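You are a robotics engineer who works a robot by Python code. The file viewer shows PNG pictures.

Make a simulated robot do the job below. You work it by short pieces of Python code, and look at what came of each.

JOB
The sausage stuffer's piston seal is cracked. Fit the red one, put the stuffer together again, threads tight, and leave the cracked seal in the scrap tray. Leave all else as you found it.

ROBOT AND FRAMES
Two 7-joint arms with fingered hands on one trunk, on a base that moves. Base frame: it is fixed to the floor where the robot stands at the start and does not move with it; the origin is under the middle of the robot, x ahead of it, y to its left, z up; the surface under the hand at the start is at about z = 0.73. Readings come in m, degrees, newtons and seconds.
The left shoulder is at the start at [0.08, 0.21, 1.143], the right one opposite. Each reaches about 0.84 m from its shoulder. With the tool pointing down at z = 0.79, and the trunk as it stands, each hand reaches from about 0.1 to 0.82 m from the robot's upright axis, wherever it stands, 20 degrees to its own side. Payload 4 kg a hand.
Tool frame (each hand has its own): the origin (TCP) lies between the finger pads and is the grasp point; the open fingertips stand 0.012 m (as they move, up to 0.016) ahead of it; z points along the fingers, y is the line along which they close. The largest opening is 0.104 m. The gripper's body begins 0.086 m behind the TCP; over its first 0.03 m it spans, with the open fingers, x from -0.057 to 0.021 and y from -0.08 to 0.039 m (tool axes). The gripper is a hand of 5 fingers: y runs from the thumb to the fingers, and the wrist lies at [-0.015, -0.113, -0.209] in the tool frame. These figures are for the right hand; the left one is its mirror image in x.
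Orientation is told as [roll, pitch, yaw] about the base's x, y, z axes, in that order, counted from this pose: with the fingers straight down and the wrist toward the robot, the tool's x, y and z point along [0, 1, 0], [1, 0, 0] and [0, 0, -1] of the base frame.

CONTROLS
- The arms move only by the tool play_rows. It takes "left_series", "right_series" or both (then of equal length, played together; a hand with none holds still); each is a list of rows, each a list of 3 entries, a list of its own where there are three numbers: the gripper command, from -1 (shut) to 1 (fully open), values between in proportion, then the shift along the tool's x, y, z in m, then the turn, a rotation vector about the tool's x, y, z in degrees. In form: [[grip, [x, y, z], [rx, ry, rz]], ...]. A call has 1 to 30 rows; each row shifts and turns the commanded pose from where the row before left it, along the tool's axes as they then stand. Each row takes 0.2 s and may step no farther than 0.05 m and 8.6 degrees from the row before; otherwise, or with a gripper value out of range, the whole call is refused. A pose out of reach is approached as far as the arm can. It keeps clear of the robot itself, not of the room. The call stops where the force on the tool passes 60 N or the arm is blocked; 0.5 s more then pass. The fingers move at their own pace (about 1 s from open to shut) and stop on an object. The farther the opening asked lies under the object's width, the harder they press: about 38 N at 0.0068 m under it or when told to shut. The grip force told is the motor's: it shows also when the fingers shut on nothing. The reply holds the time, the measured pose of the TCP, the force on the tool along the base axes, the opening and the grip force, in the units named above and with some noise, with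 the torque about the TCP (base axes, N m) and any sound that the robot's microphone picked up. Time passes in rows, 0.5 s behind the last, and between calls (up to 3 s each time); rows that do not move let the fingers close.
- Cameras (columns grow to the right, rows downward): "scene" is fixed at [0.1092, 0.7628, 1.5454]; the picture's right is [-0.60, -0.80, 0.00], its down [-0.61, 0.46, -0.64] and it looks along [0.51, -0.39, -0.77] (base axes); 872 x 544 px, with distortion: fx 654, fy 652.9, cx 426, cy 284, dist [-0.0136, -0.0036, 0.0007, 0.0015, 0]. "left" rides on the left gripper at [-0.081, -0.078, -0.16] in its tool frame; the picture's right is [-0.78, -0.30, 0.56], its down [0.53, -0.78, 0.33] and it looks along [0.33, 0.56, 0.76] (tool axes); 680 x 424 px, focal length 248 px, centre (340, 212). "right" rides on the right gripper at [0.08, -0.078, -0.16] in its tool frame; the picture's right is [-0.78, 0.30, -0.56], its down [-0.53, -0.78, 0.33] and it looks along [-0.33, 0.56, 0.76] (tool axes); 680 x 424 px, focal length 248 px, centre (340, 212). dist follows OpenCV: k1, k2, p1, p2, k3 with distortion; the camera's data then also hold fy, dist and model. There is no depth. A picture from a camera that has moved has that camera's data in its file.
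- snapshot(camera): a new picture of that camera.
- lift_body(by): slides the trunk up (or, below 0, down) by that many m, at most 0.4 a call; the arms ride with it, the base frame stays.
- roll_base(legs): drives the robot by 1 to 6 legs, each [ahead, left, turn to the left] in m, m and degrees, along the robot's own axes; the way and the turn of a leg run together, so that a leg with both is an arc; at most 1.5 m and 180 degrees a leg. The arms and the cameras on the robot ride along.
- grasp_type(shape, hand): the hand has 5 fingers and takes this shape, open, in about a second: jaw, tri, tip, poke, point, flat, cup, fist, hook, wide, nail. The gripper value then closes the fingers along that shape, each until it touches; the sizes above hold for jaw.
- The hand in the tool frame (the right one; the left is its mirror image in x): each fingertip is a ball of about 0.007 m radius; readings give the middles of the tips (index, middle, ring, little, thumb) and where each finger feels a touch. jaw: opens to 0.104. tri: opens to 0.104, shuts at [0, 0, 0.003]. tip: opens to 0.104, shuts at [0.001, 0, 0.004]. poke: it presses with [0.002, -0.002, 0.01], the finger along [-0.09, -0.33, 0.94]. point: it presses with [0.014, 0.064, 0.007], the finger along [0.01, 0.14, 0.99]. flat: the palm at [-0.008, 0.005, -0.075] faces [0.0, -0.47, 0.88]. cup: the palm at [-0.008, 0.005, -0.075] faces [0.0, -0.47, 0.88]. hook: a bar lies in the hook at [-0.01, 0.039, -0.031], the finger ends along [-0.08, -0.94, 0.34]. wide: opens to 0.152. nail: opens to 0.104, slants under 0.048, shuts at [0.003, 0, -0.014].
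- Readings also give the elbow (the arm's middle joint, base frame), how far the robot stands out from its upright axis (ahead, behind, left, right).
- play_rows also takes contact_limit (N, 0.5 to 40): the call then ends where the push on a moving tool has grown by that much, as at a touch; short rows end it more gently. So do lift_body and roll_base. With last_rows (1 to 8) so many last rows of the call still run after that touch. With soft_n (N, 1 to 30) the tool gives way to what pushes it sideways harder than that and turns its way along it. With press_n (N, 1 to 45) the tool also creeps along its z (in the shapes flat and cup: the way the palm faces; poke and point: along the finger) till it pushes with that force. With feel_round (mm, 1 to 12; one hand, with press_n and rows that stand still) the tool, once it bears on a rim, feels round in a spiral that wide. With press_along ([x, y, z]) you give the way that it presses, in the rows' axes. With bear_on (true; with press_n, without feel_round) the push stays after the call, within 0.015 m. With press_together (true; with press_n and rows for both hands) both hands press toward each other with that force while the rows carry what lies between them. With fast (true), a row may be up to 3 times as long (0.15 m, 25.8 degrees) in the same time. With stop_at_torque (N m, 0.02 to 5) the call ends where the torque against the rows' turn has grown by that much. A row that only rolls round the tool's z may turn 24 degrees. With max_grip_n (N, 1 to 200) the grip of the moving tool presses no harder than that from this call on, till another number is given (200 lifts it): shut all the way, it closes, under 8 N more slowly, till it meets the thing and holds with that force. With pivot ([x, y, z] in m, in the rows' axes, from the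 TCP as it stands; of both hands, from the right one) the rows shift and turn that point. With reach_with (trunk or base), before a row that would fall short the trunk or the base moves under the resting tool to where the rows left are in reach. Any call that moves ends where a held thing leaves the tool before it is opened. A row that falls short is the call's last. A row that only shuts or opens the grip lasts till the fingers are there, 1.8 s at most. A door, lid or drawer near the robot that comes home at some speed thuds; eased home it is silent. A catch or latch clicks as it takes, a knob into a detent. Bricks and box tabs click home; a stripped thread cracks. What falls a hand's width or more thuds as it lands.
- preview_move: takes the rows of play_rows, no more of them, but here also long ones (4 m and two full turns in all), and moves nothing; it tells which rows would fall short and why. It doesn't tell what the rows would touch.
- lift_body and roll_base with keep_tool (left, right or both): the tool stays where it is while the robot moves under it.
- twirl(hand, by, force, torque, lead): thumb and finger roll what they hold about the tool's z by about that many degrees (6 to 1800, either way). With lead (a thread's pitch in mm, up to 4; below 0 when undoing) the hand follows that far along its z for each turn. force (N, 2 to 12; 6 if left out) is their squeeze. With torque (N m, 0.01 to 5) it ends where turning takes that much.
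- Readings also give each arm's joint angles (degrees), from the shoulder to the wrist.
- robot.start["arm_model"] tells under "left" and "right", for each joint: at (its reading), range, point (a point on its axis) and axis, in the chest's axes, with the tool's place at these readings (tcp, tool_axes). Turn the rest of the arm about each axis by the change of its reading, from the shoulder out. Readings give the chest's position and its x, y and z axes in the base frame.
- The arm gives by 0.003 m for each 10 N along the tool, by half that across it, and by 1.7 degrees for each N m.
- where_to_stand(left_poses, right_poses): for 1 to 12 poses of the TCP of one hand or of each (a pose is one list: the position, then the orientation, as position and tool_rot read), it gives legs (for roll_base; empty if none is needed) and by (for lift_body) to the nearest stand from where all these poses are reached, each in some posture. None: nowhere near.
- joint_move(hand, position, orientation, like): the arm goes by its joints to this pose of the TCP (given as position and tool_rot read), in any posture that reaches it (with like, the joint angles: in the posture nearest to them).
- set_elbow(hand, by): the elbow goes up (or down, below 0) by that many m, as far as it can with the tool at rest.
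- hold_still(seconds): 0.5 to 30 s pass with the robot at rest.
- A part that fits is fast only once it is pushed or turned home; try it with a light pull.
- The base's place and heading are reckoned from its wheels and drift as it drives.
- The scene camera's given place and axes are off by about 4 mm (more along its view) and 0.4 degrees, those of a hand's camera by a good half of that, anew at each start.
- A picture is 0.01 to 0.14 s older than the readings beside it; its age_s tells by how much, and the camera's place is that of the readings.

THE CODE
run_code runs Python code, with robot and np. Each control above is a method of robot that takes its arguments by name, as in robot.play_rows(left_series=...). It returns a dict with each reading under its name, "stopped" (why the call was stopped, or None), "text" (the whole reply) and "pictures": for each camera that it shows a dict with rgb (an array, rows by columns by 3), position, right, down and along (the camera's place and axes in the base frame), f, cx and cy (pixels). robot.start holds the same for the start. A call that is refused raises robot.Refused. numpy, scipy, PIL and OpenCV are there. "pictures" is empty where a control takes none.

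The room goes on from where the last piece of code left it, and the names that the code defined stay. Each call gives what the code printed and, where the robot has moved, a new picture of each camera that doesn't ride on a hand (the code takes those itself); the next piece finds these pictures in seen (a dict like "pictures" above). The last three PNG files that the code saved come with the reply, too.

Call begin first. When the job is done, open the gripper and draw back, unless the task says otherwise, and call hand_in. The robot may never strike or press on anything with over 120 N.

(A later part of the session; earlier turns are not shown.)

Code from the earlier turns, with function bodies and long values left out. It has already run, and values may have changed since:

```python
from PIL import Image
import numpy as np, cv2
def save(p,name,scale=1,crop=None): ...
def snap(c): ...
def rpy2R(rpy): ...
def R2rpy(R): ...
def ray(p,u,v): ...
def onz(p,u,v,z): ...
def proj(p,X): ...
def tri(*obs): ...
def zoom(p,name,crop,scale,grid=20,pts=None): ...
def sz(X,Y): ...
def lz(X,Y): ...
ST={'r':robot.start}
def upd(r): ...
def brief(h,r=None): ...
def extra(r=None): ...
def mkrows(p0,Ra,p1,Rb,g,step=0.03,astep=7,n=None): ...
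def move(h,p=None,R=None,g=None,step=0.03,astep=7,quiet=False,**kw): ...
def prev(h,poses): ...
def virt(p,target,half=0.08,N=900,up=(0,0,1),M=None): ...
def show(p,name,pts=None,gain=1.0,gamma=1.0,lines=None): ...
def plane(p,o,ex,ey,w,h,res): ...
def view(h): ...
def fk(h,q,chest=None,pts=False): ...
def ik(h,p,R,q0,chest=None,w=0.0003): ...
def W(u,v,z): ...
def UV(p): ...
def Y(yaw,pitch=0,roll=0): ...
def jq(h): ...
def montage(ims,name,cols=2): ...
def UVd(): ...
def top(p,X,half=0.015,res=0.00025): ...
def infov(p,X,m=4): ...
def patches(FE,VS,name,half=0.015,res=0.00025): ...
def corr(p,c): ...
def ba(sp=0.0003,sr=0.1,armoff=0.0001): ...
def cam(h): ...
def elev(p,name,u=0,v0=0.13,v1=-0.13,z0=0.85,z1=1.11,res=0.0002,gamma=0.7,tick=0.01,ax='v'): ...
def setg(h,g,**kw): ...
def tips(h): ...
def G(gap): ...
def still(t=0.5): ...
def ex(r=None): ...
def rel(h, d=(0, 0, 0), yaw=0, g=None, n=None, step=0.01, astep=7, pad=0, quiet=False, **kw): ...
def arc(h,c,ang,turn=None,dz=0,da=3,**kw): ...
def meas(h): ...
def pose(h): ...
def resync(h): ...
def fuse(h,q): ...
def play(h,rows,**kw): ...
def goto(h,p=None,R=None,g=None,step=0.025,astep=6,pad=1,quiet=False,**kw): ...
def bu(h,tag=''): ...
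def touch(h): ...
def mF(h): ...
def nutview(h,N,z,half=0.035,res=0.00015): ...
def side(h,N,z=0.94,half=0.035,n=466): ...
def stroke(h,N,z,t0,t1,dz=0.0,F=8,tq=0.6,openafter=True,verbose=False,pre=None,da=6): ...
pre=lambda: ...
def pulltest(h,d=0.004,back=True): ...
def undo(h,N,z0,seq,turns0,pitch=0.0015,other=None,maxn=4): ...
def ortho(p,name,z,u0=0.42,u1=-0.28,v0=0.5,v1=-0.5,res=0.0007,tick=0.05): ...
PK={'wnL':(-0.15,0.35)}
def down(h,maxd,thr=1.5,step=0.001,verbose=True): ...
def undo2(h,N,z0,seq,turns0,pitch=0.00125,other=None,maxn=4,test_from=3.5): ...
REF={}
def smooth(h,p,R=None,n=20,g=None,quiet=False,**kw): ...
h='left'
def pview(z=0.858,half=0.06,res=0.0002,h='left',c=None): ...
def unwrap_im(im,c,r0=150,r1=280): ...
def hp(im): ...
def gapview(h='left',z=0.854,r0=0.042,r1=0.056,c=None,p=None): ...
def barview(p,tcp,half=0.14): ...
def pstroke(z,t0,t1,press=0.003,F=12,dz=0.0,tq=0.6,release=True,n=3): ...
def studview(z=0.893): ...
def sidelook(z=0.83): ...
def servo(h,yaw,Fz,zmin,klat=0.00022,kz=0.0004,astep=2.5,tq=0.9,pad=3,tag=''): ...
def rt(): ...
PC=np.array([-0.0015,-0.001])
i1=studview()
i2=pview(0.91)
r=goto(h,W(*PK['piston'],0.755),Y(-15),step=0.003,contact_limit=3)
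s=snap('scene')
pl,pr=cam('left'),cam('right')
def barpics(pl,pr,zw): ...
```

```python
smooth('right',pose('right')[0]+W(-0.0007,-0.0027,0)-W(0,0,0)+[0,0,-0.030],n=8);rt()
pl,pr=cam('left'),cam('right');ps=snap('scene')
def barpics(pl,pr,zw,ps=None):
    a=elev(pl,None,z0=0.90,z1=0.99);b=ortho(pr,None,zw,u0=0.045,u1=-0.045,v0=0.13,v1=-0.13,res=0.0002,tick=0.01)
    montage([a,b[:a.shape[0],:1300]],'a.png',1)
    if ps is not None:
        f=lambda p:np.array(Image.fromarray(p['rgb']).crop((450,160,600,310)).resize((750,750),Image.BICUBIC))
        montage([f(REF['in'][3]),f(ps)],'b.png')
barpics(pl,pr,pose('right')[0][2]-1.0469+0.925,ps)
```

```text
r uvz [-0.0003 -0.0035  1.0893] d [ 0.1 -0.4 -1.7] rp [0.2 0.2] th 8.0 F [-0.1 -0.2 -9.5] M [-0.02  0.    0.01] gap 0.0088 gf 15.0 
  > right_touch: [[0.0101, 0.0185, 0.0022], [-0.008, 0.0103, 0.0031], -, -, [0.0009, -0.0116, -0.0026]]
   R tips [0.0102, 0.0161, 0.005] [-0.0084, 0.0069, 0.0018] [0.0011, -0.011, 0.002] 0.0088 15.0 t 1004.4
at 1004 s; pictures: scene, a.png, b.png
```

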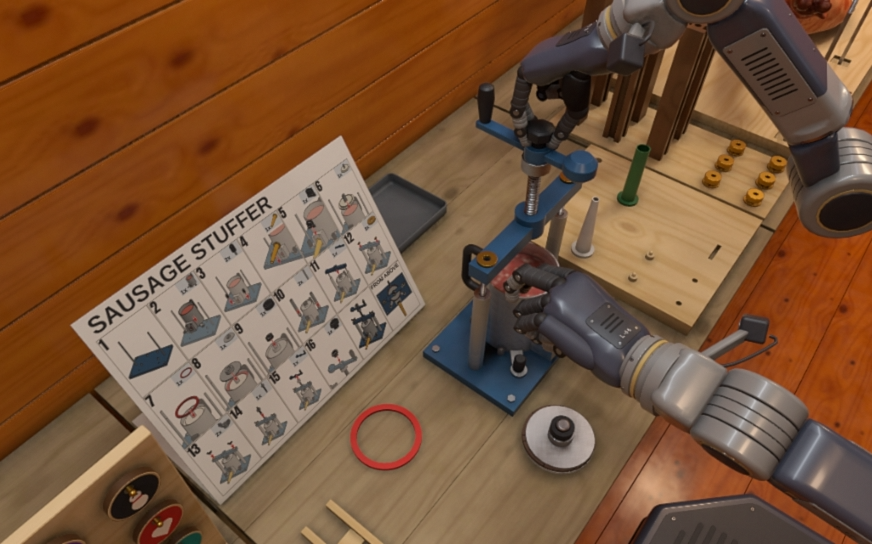

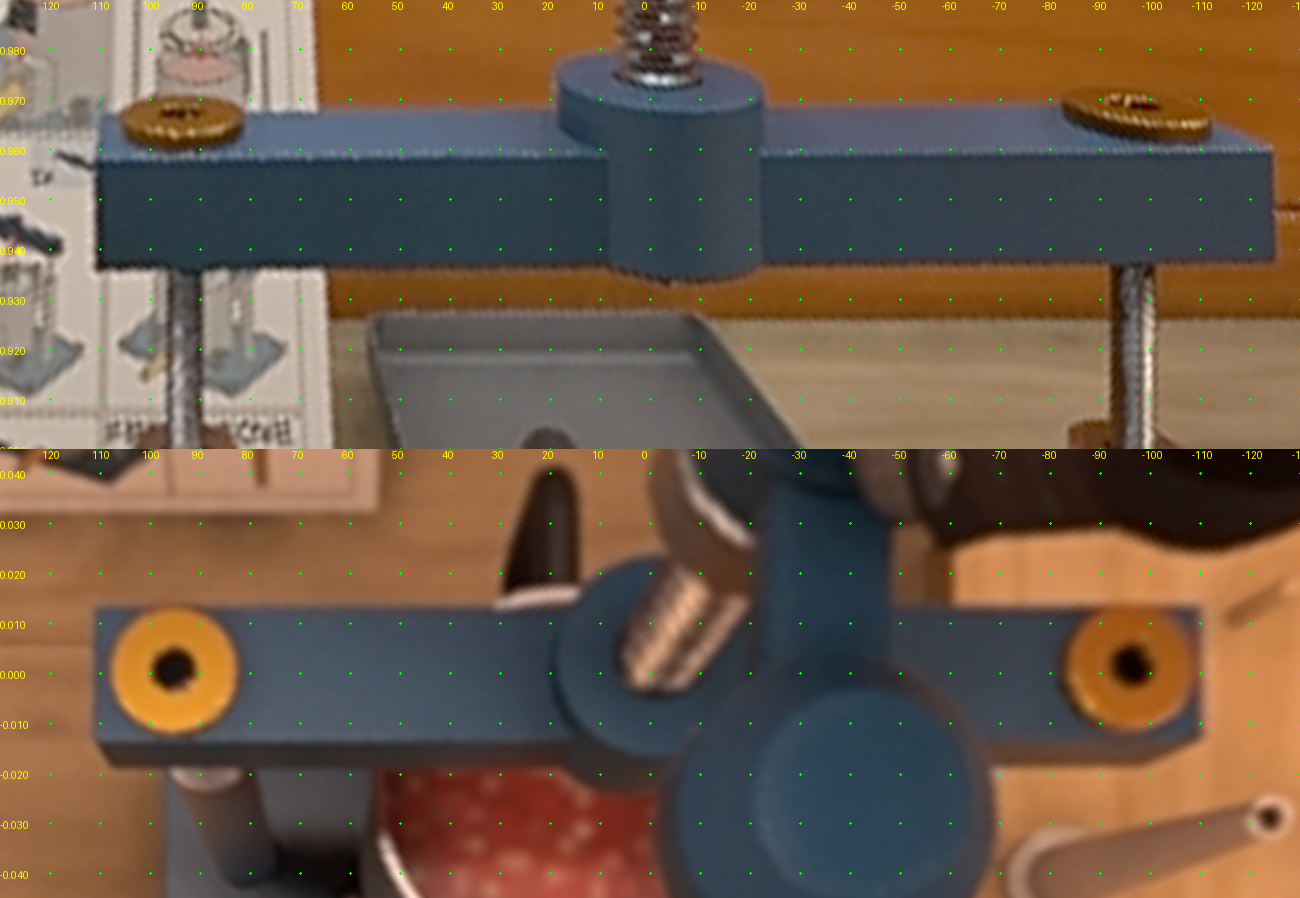

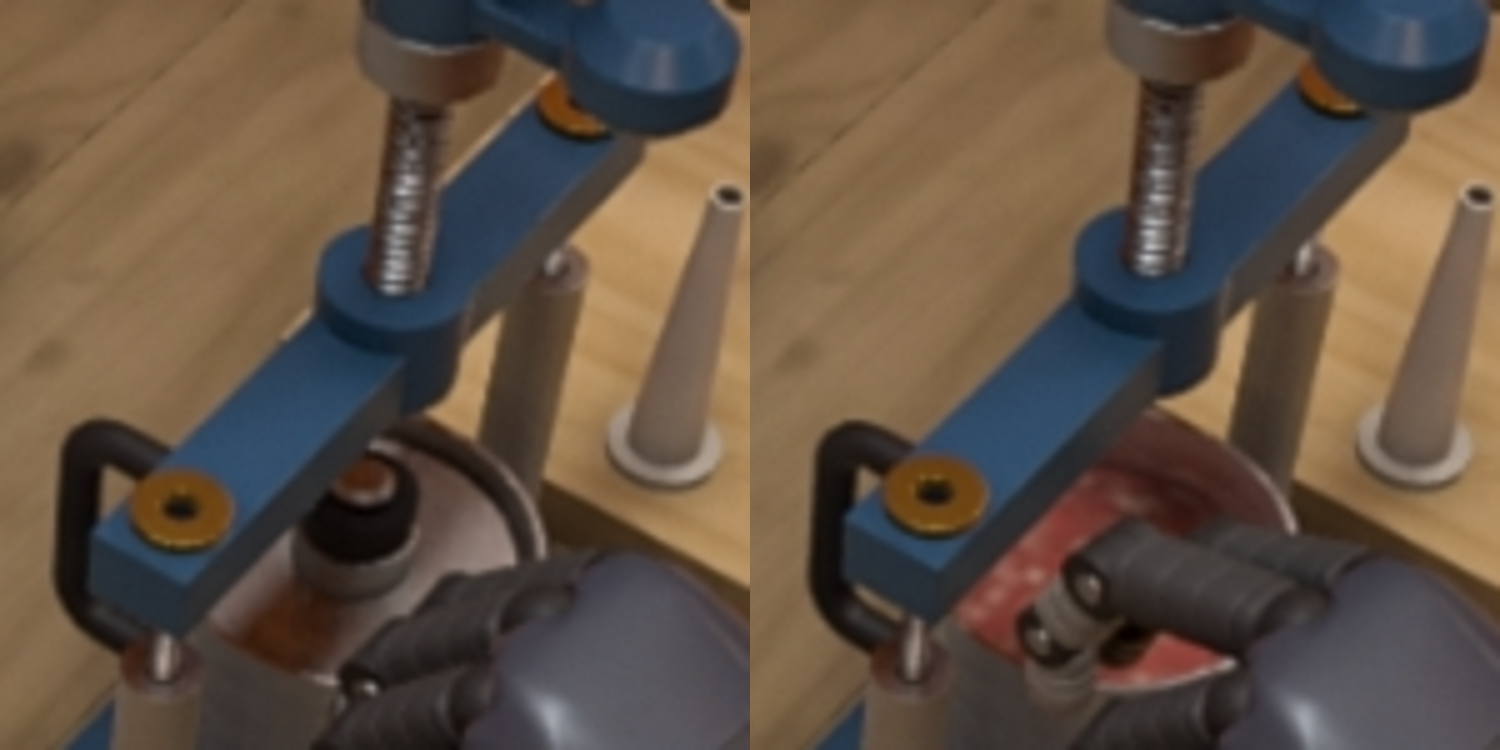

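```python
h='right'
def lower_bar(ztarget,W0=-9.0,step=0.002):
    while pose(h)[0][2]>ztarget+1e-4:
        d=min(step,pose(h)[0][2]-ztarget)
        r=rel(h,(0,0,-d),n=2,pad=3,quiet=True);F=mF(h);print('  z %.4f'%pose(h)[0][2],F,r[h+'_moment'])
        if F[2]>W0+2.2 or r['stopped']: return False
    return True
ok=lower_bar(1.079)
if ok: ok=lower_bar(1.067,step=0.004)
rt();pl,pr=cam('left'),cam('right');barpics(pl,pr,pose('right')[0][2]-1.0469+0.925)
```

```text
z 1.0874 [-0.04 -0.27 -8.67] [-0.01, 0.03, -0.01]
  z 1.0857 [-0.17  0.   -7.35] [-0.03, -0.03, 0.01]
  z 1.0839 [-0.3  -0.6  -2.17] [0.0, 0.02, 0.05]
   R tips [0.0109, 0.0163, 0.0047] [-0.0084, 0.0069, 0.0018] [0.0001, -0.0111, 0.0025] 0.009 15.1 t 1007.9
at 1008 s; pictures: scene, a.png
```

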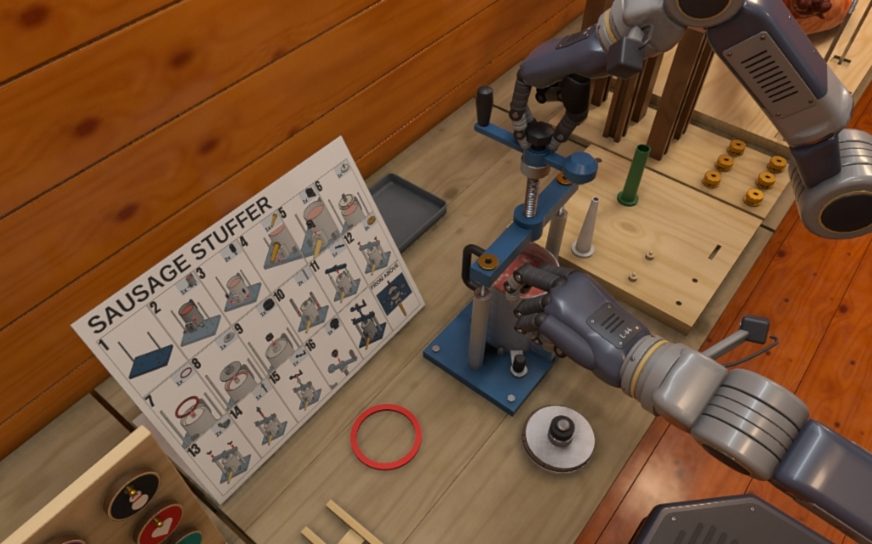

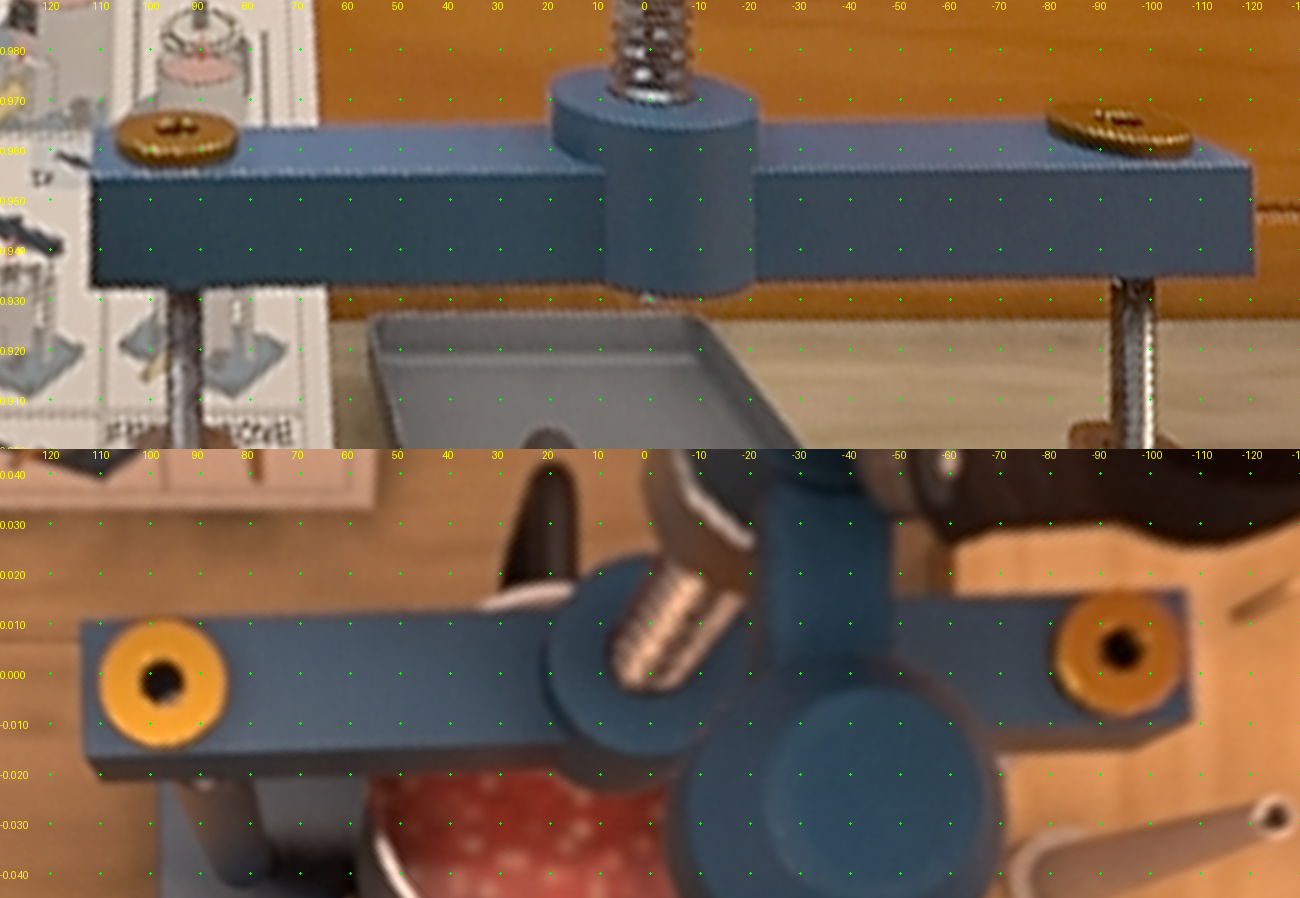

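```python
rel(h,(0,-0.001,0.0012),n=2,pad=3,quiet=True);print(mF(h))
for i in range(4):
    r=rel(h,yaw=-0.6,n=1,pad=3,quiet=True);print(i,mF(h),r[h+'_moment'])
    if mF(h)[2]<-8.2: break
rt();pl,pr=cam('left'),cam('right');barpics(pl,pr,0.9645)
```

```text
[ 0.2  -0.34 -3.89]
0 [ 0.25 -1.33 -6.5 ] [0.06, 0.01, 0.05]
1 [-0.14 -0.67 -6.7 ] [0.02, 0.05, 0.04]
2 [ 0.14 -1.05 -6.81] [0.04, 0.0, 0.04]
3 [ 0.21 -1.99 -6.81] [0.01, 0.0, 0.08]
   R tips [0.0108, 0.0143, 0.0047] [-0.0109, 0.0074, 0.0022] [0.0005, -0.0108, 0.0022] 0.0092 15.0 t 1012.7
at 1013 s; pictures: scene, a.png
```

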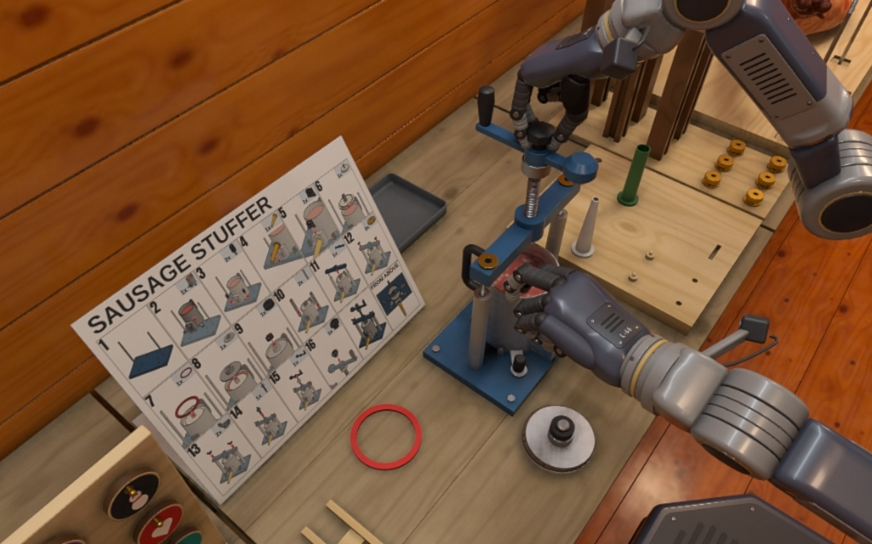

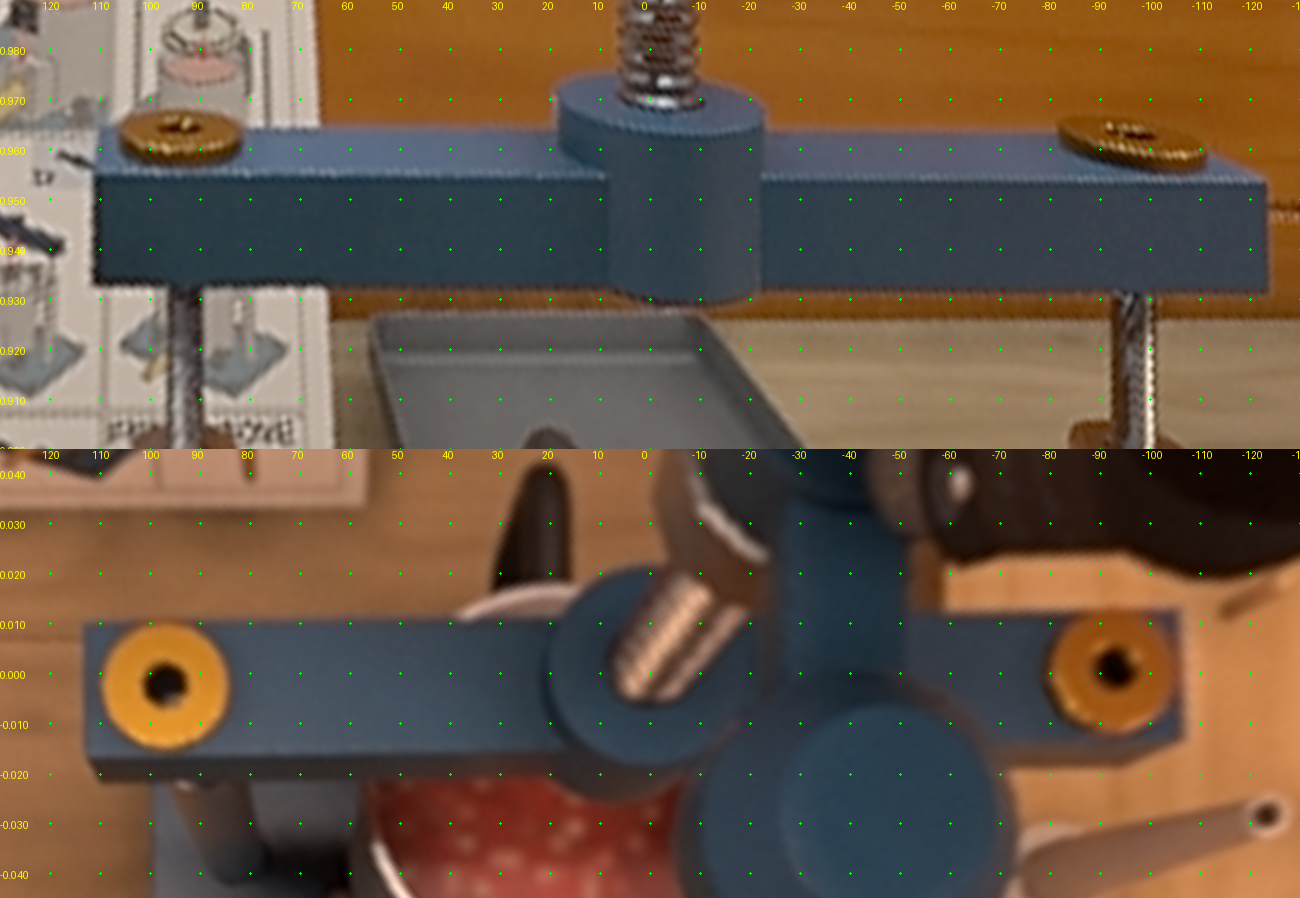

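```python
for i in range(4):
    r=rel(h,(0.0007,-0.0002,0.0004 if i<2 else 0),yaw=-0.6,n=1,pad=3,quiet=True);print(i,pose(h)[0][2],mF(h),r[h+'_moment'])
    if mF(h)[2]<-8.4: break
rt();pl,pr=cam('left'),cam('right');barpics(pl,pr,0.9635)
```

```text
0 1.0851826214318767 [-0.2 -1.1 -6.5] [0.05, 0.06, 0.1]
1 1.085504223845553 [-0.03  0.56 -8.84] [-0.02, 0.02, 0.09]
   R tips [0.0097, 0.0158, 0.005] [-0.0109, 0.0074, 0.0022] [0.0012, -0.0113, 0.0019] 0.0091 15.2 t 1014.5
at 1015 s; pictures: scene, a.png
```

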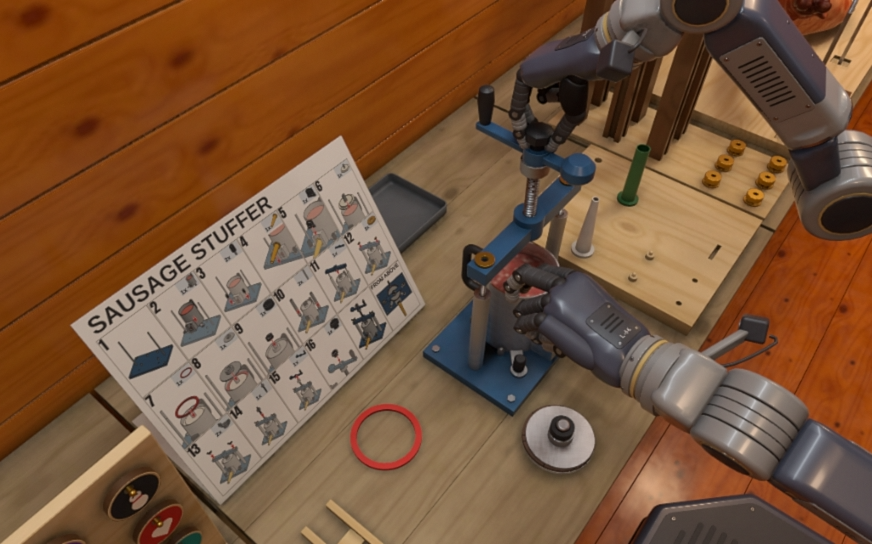

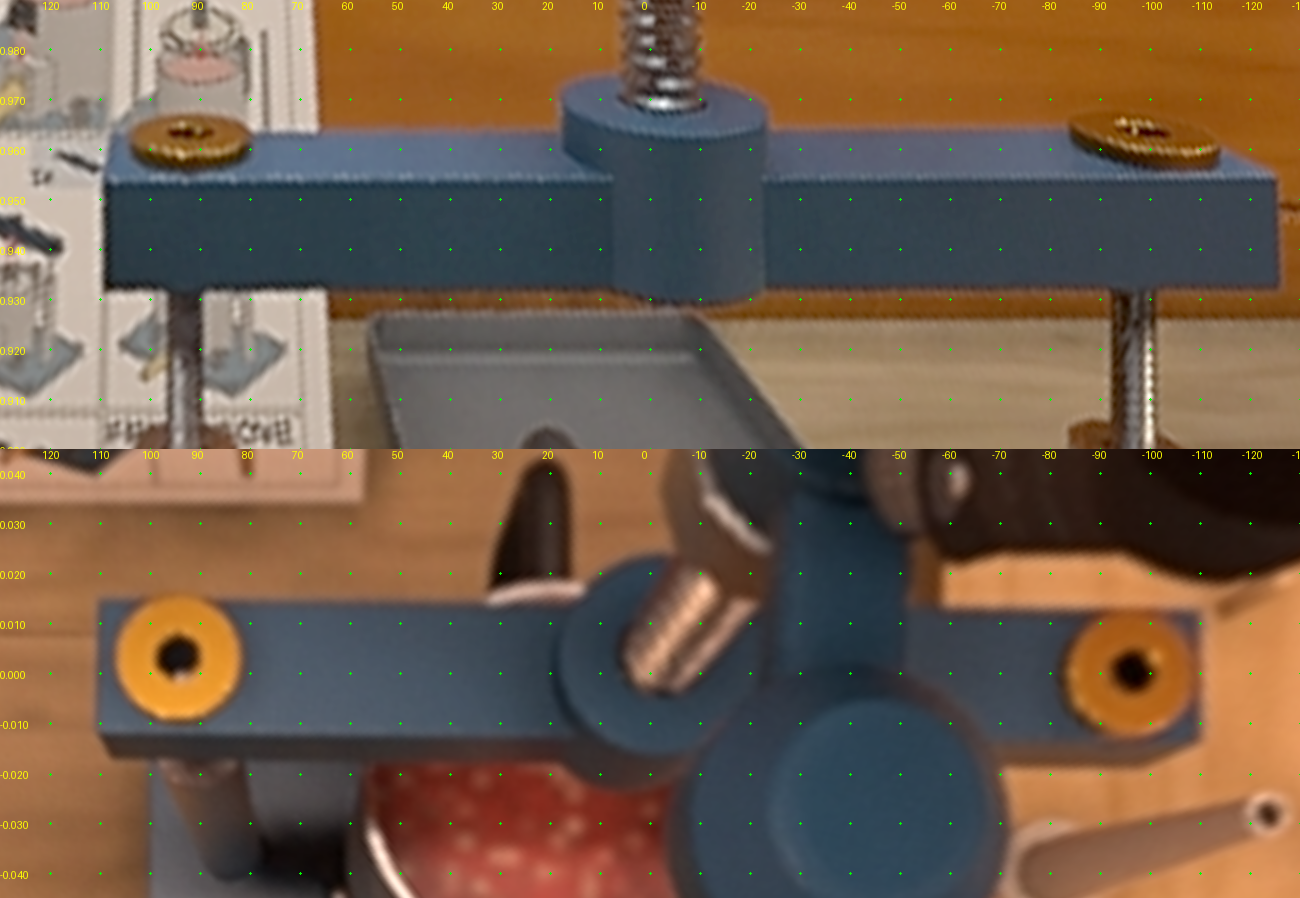

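```python
rel(h,(0,0.0003,-0.004),n=2,quiet=True)
rel(h,(-0.0003,0.0007,-0.002),yaw=1.2,n=2,quiet=True)
ok=lower_bar(1.0675,step=0.004)
ims=[]
def wview():
    pl=cam('left');return elev(pl,None,z0=0.91,z1=0.965,res=0.0002)
ims.append(wview())
if ok:
    ok=lower_bar(1.0635,step=0.002);ims.append(wview())
if ok:
    ok=lower_bar(1.0595,step=0.002);ims.append(wview())
montage(ims,'a.png',1)
```

```text
z 1.0754 [-0.33  0.2  -8.97] [0.03, -0.02, 0.04]
  z 1.0713 [ 0.01  0.45 -8.76] [0.04, -0.02, 0.03]
  z 1.0675 [-0.14  0.65 -8.61] [-0.02, 0.0, -0.01]
  z 1.0655 [ 0.02  0.12 -9.06] [-0.01, 0.01, -0.03]
  z 1.0635 [ 0.08  0.11 -8.95] [0.03, 0.0, 0.01]
  z 1.0615 [-0.03  0.88 -8.95] [0.03, 0.0, 0.01]
  z 1.0595 [-0.06  0.39 -8.72] [0.02, -0.01, 0.0]
at 1024 s; pictures: scene, a.png
```

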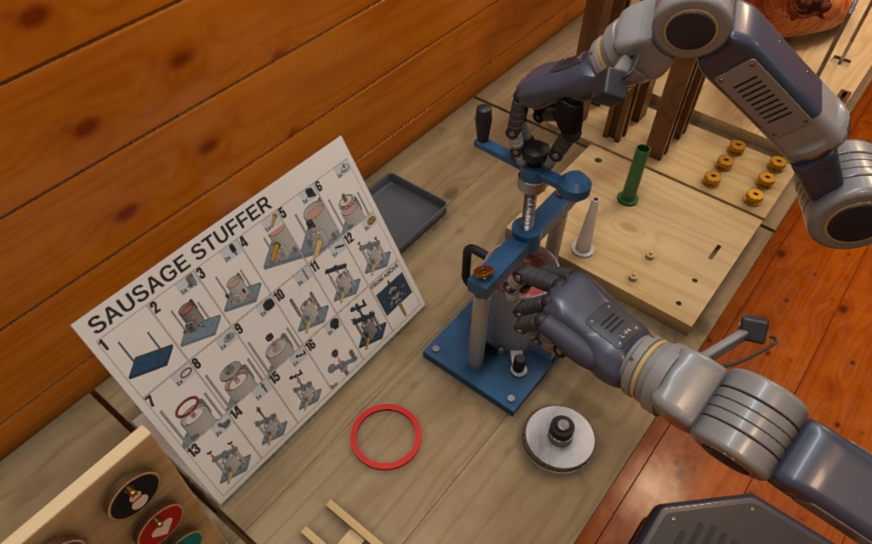

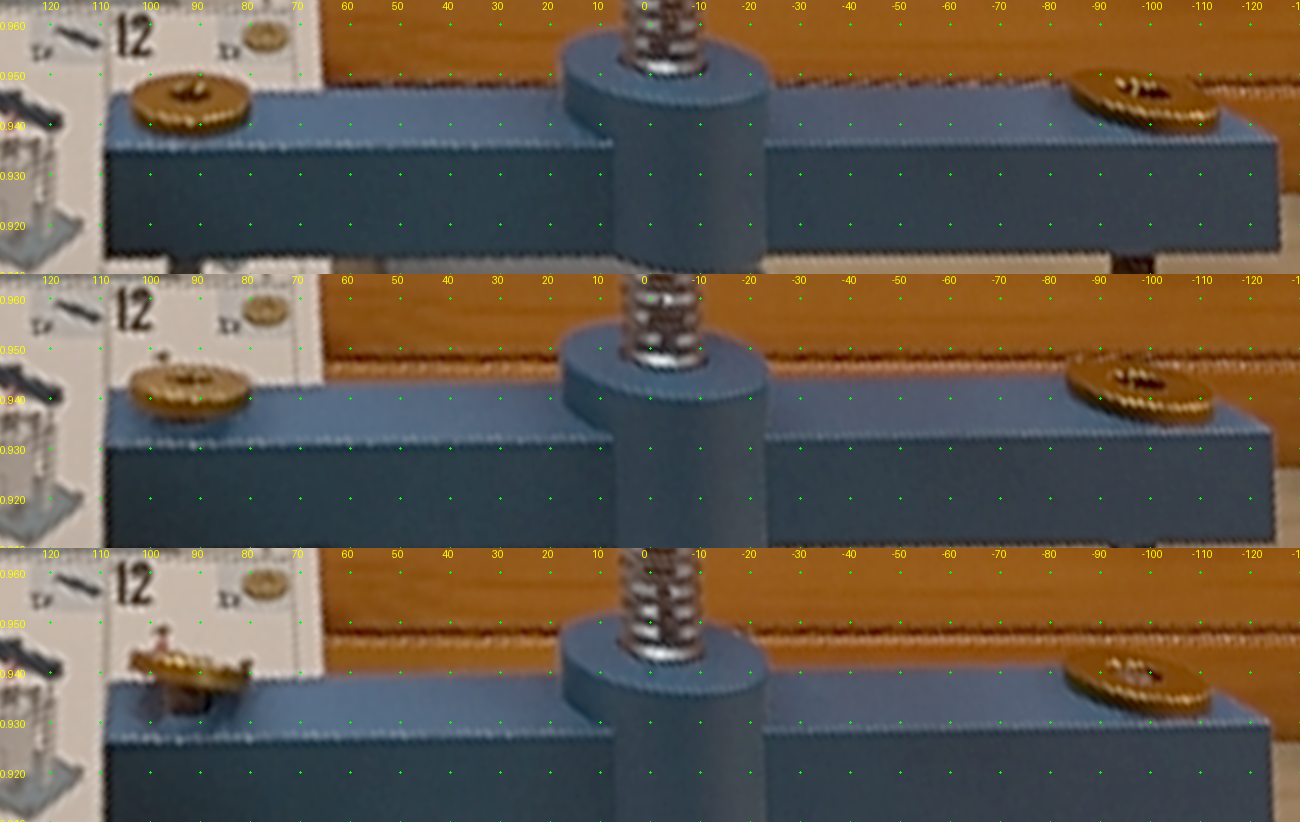

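```python
ims=[]
rel(h,(0,0.001,0.001),yaw=0.8,n=2,pad=3,quiet=True);print(mF(h),ST['r'][h+'_moment']);ims.append(wview())
rel(h,(0,0.0012,0),yaw=0.8,n=2,pad=3,quiet=True);print(mF(h),ST['r'][h+'_moment']);ims.append(wview())
ims.append(ortho(cam('right'),None,0.939,u0=0.025,u1=-0.025,v0=0.13,v1=-0.13,res=0.0002,tick=0.01)[:,:1300])
montage(ims,'a.png',1)
```

```text
[-0.16 -0.3  -8.75] [-0.03, -0.01, -0.03]
[-0.55  0.01 -8.51] [-0.09, 0.08, -0.07]
at 1026 s; pictures: scene, a.png
```

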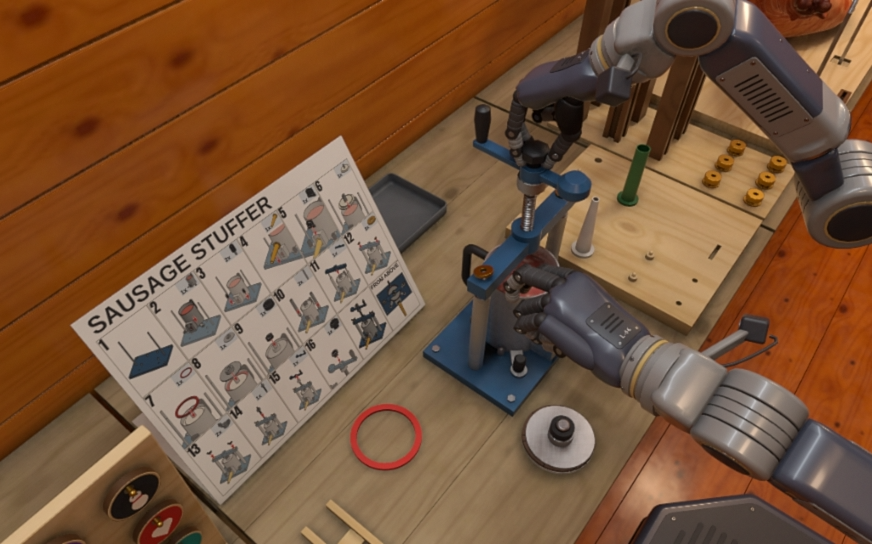

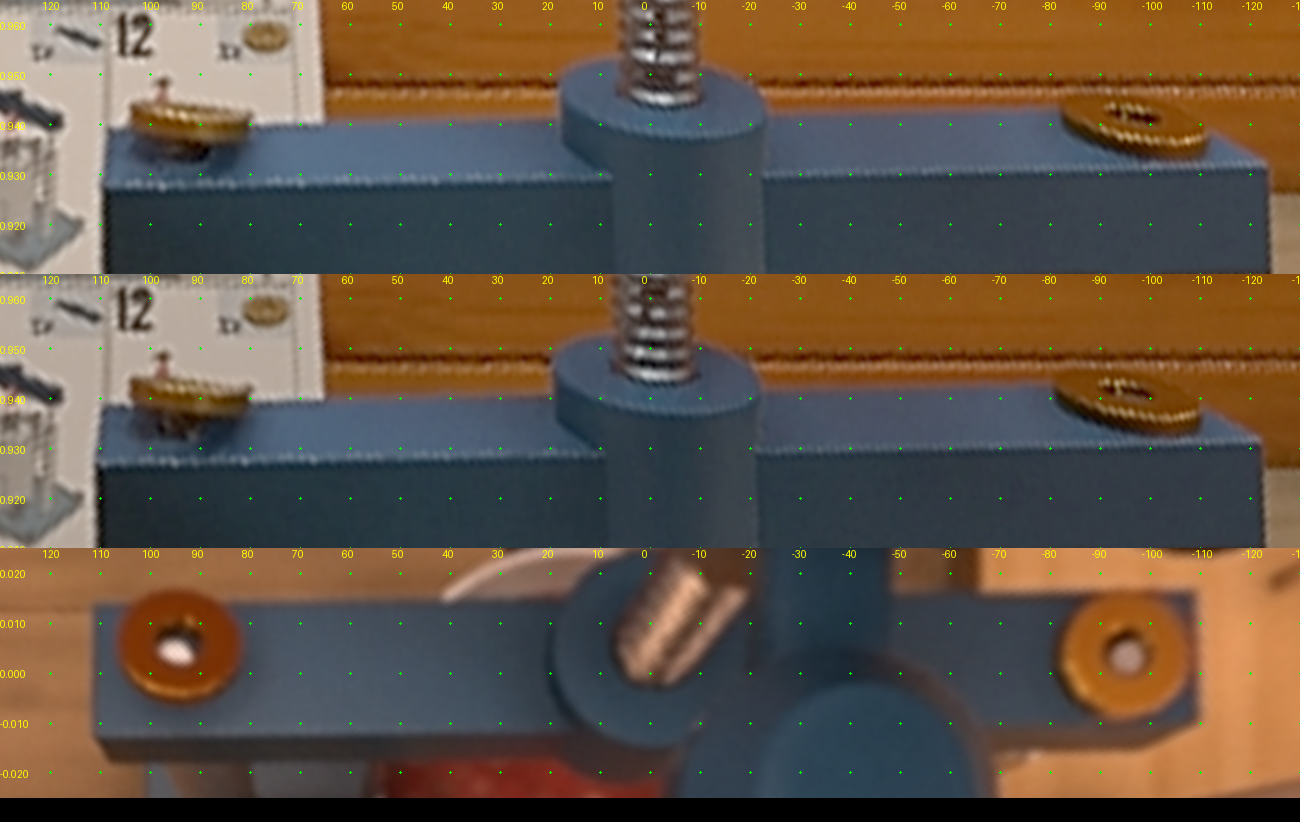

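```python
ims=[]
rel(h,(0,-0.002,0),yaw=-2.0,n=3,pad=2,quiet=True)
rel(h,(0,0,0.007),n=4,pad=3,quiet=True);print(mF(h),ST['r'][h+'_moment']);ims.append(wview())
ims.append(ortho(cam('right'),None,0.945,u0=0.025,u1=-0.025,v0=0.13,v1=-0.13,res=0.0002,tick=0.01)[:,:1300])
rel(h,(0,0.0018,0),yaw=1.6,n=3,pad=4,quiet=True);print(mF(h),ST['r'][h+'_moment']);ims.append(wview())
ims.append(ortho(cam('right'),None,0.945,u0=0.025,u1=-0.025,v0=0.13,v1=-0.13,res=0.0002,tick=0.01)[:,:1300])
rel(h,(0,0,-0.006),n=6,pad=3,quiet=True);print(mF(h),ST['r'][h+'_moment']);ims.append(wview())
montage(ims,'a.png',1);rt()
```

```text
[ 0.49  0.27 -8.81] [0.01, -0.01, 0.01]
[-0.17 -0.13 -8.67] [-0.11, 0.05, -0.03]
[-0.44  0.08 -9.18] [-0.08, 0.04, -0.04]
   R tips [0.0097, 0.0158, 0.005] [-0.0109, 0.0074, 0.0022] [-0.0006, -0.0094, 0.001] 0.0097 15.0 t 1032.4
at 1032 s; pictures: scene, a.png
```

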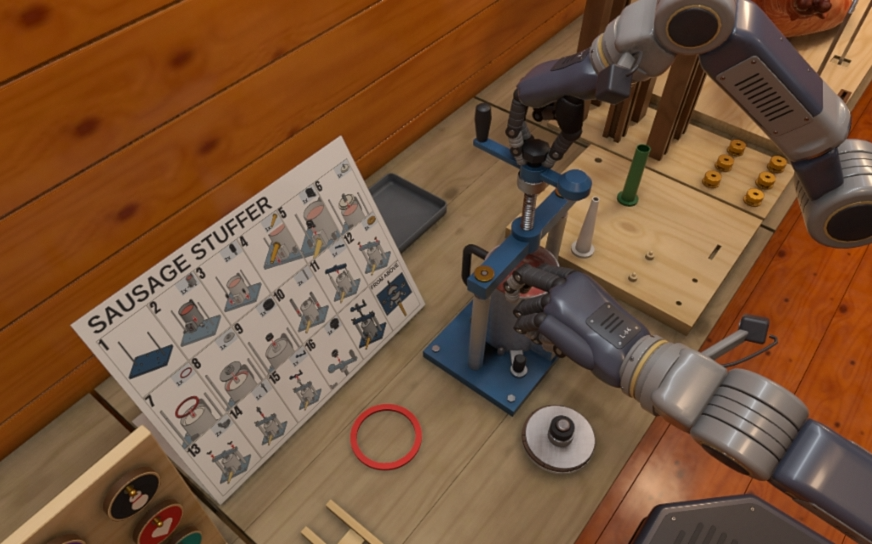

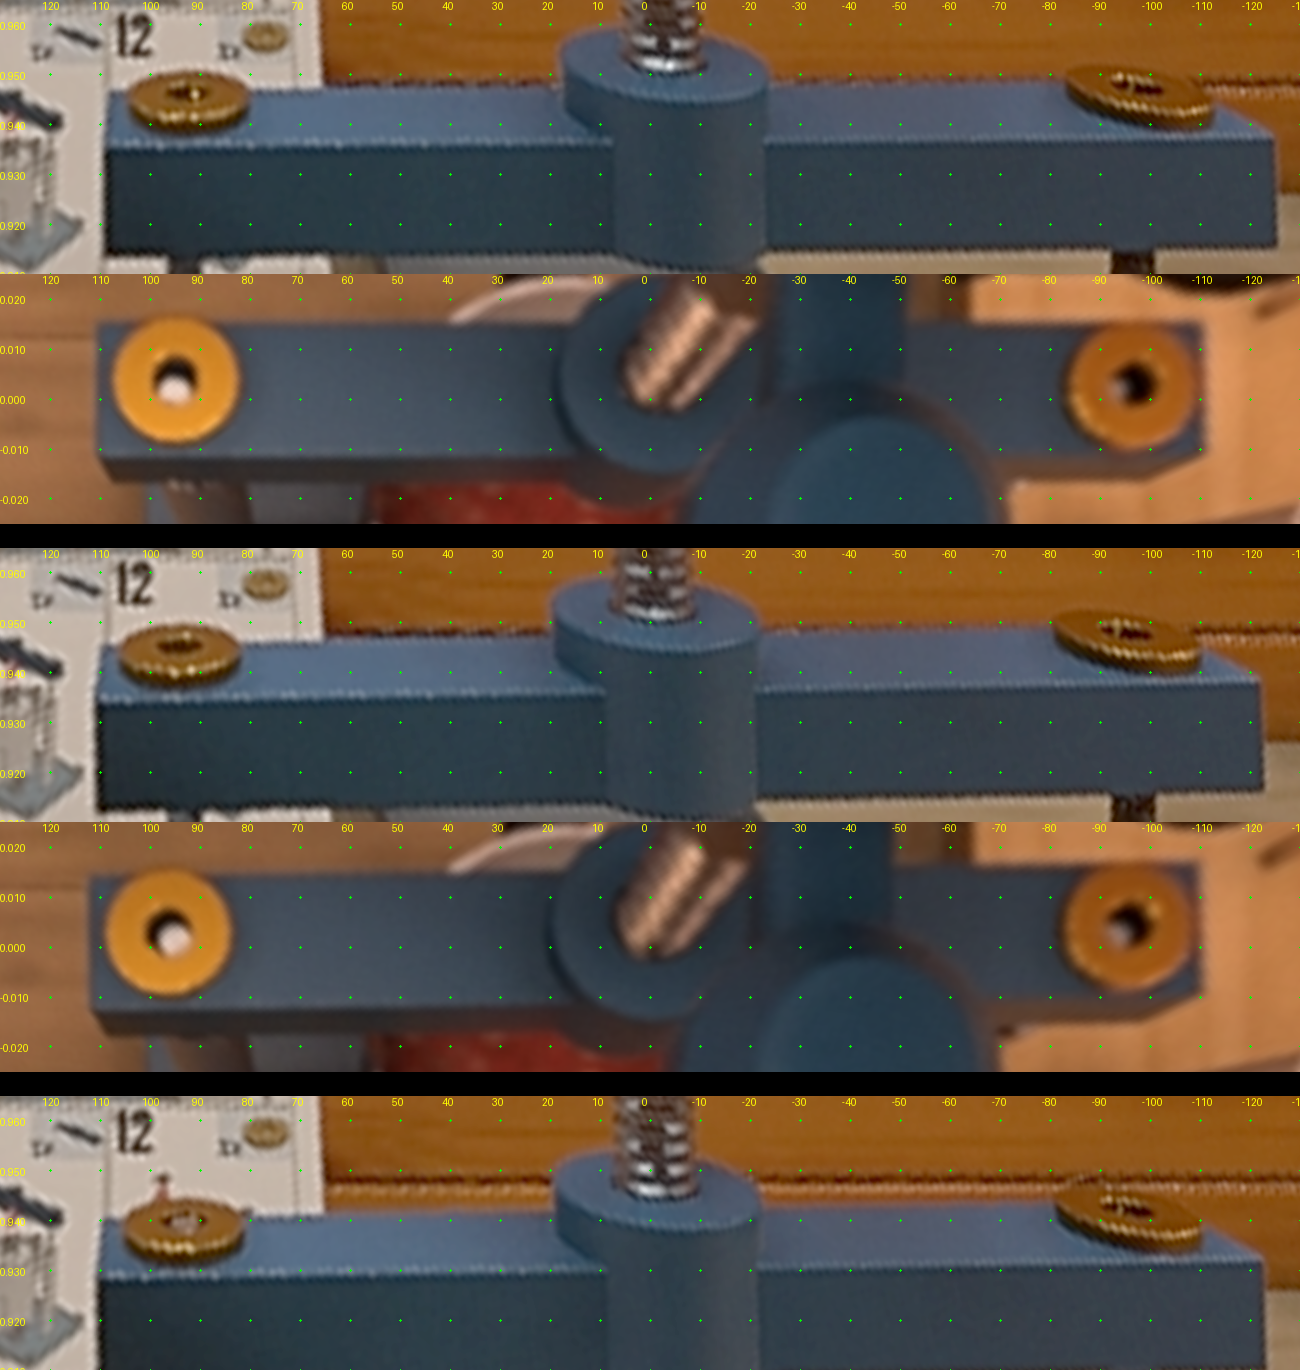

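```python
ims=[]
rel(h,(0,0,-0.001),n=1,quiet=True)
rel(h,(-0.0012,-0.0005,0),yaw=-3.0,n=3,pad=2,quiet=True);print(mF(h),ST['r'][h+'_moment']);ims.append(wview())
rel(h,(0,0,0.0055),n=3,pad=3,quiet=True);ims.append(wview())
rel(h,(0.0012,0.0005,0),yaw=3.0,n=3,pad=3,quiet=True);print(mF(h),ST['r'][h+'_moment']);ims.append(wview())
rel(h,(0,0,-0.007),n=6,pad=3,quiet=True);print(mF(h),ST['r'][h+'_moment']);ims.append(wview())
ims.append(ortho(cam('right'),None,0.938,u0=0.025,u1=-0.025,v0=0.13,v1=-0.13,res=0.0002,tick=0.01)[:,:1300])
montage(ims,'a.png',1);rt();bu(h)
```

```text
[ 0.37 -0.31 -9.23] [-0.02, -0.01, 0.02]
[-0.09  0.41 -8.77] [-0.02, 0.05, -0.04]
[-0.23 -0.2  -8.97] [-0.05, 0.03, 0.02]
   R tips [0.0097, 0.0158, 0.005] [-0.0109, 0.0074, 0.0022] [-0.0003, -0.0108, 0.0021] 0.01 15.4 t 1038.6
 r uvz [ 0.0008 -0.0016  1.0591] d [ 1.   0.9 -2.8] rp [-0.1 -0.2] th 6.5 F [ 0.  -0.2 -9.3] M [-0.04  0.04  0.02] gap 0.01 gf 15.4
at 1039 s; pictures: scene, a.png
```

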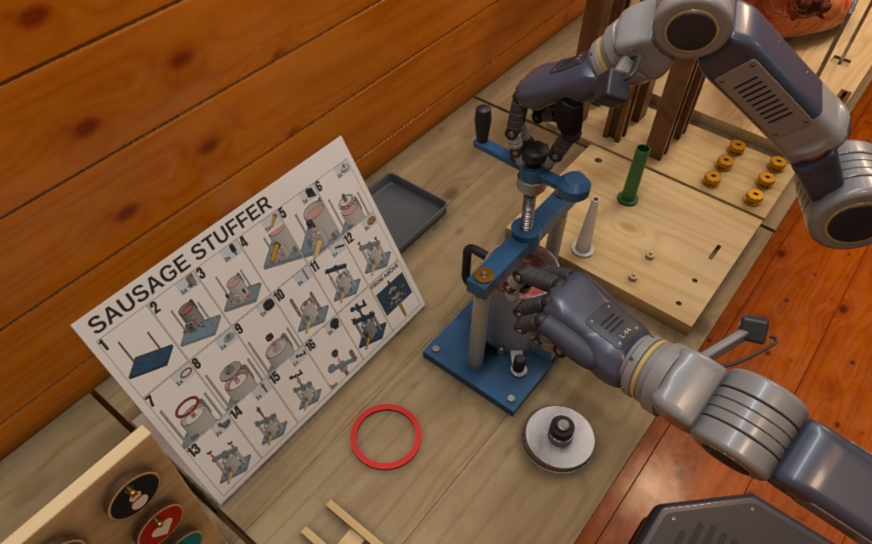

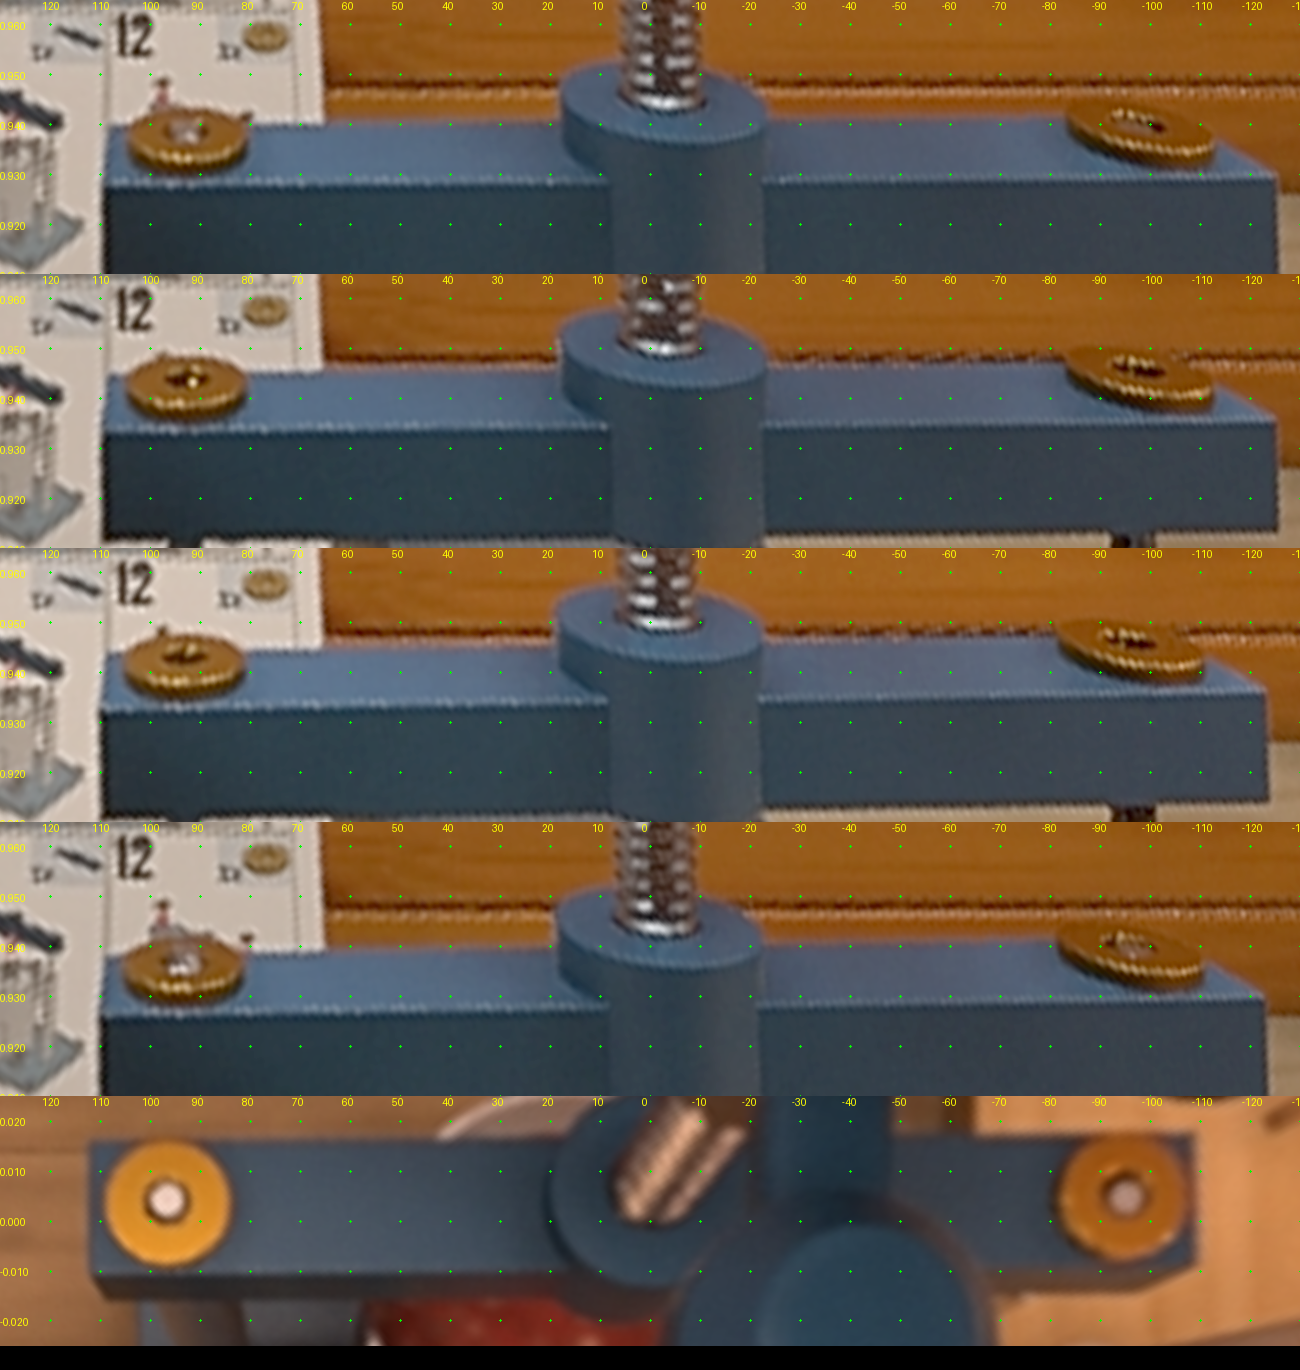

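```python
rel(h,(0,0,0),yaw=-1.0,n=1,quiet=True)
ok=lower_bar(1.040,step=0.003)
for i in range(3):
    if mF(h)[2]>-1.5: break
    rel(h,(0,0,-0.0012),n=1,pad=3,quiet=True);print(pose(h)[0][2],mF(h))
ims=[wview()]
if mF(h)[2]>-3:
    setg(h,G(0.042));bu(h);tips(h)
    r=rel(h,(0,0,0.045),step=0.004,contact_limit=3)
    ims.append(wview())
montage(ims,'a.png',1)
```

```text
z 1.0562 [ 0.2   0.1  -9.08] [-0.02, 0.04, 0.0]
  z 1.0533 [-0.36  0.5  -8.84] [-0.04, -0.01, 0.02]
  z 1.0502 [ 0.29  0.36 -9.27] [0.0, 0.0, 0.02]
  z 1.0473 [ 0.26 -0.31 -7.79] [0.05, -0.04, -0.03]
  z 1.0444 [-0.19 -1.67 -2.64] [0.06, -0.02, 0.01]
1.043251862607682 [-0.38 -0.96  1.19]
 r uvz [ 0.0011 -0.0019  1.0433] d [ 1.3 -0.2  1.1] rp [ 0.1 -0.1] th 6.0 F [-1.   0.4 -0.2] M [ 0.04  0.04 -0.01] gap 0.0444 gf 0.0 
  tips [[0.0092, 0.0292, 0.0044], [-0.0085, 0.0295, 0.0045], [-0.0251, -0.0068, -0.0559], [-0.0355, -0.0078, -0.0615], [0.0, -0.0292, 0.0025]] gap 0.0444
 r uvz [ 0.0017 -0.0016  1.0841] d [0. 0. 0.] rp [ 0.1 -0.1] th 6.0 F [1.  0.8 0. ] M [ 0.03 -0.01  0.  ] gap 0.0437 gf 0.1
at 1051 s; pictures: scene, a.png
```

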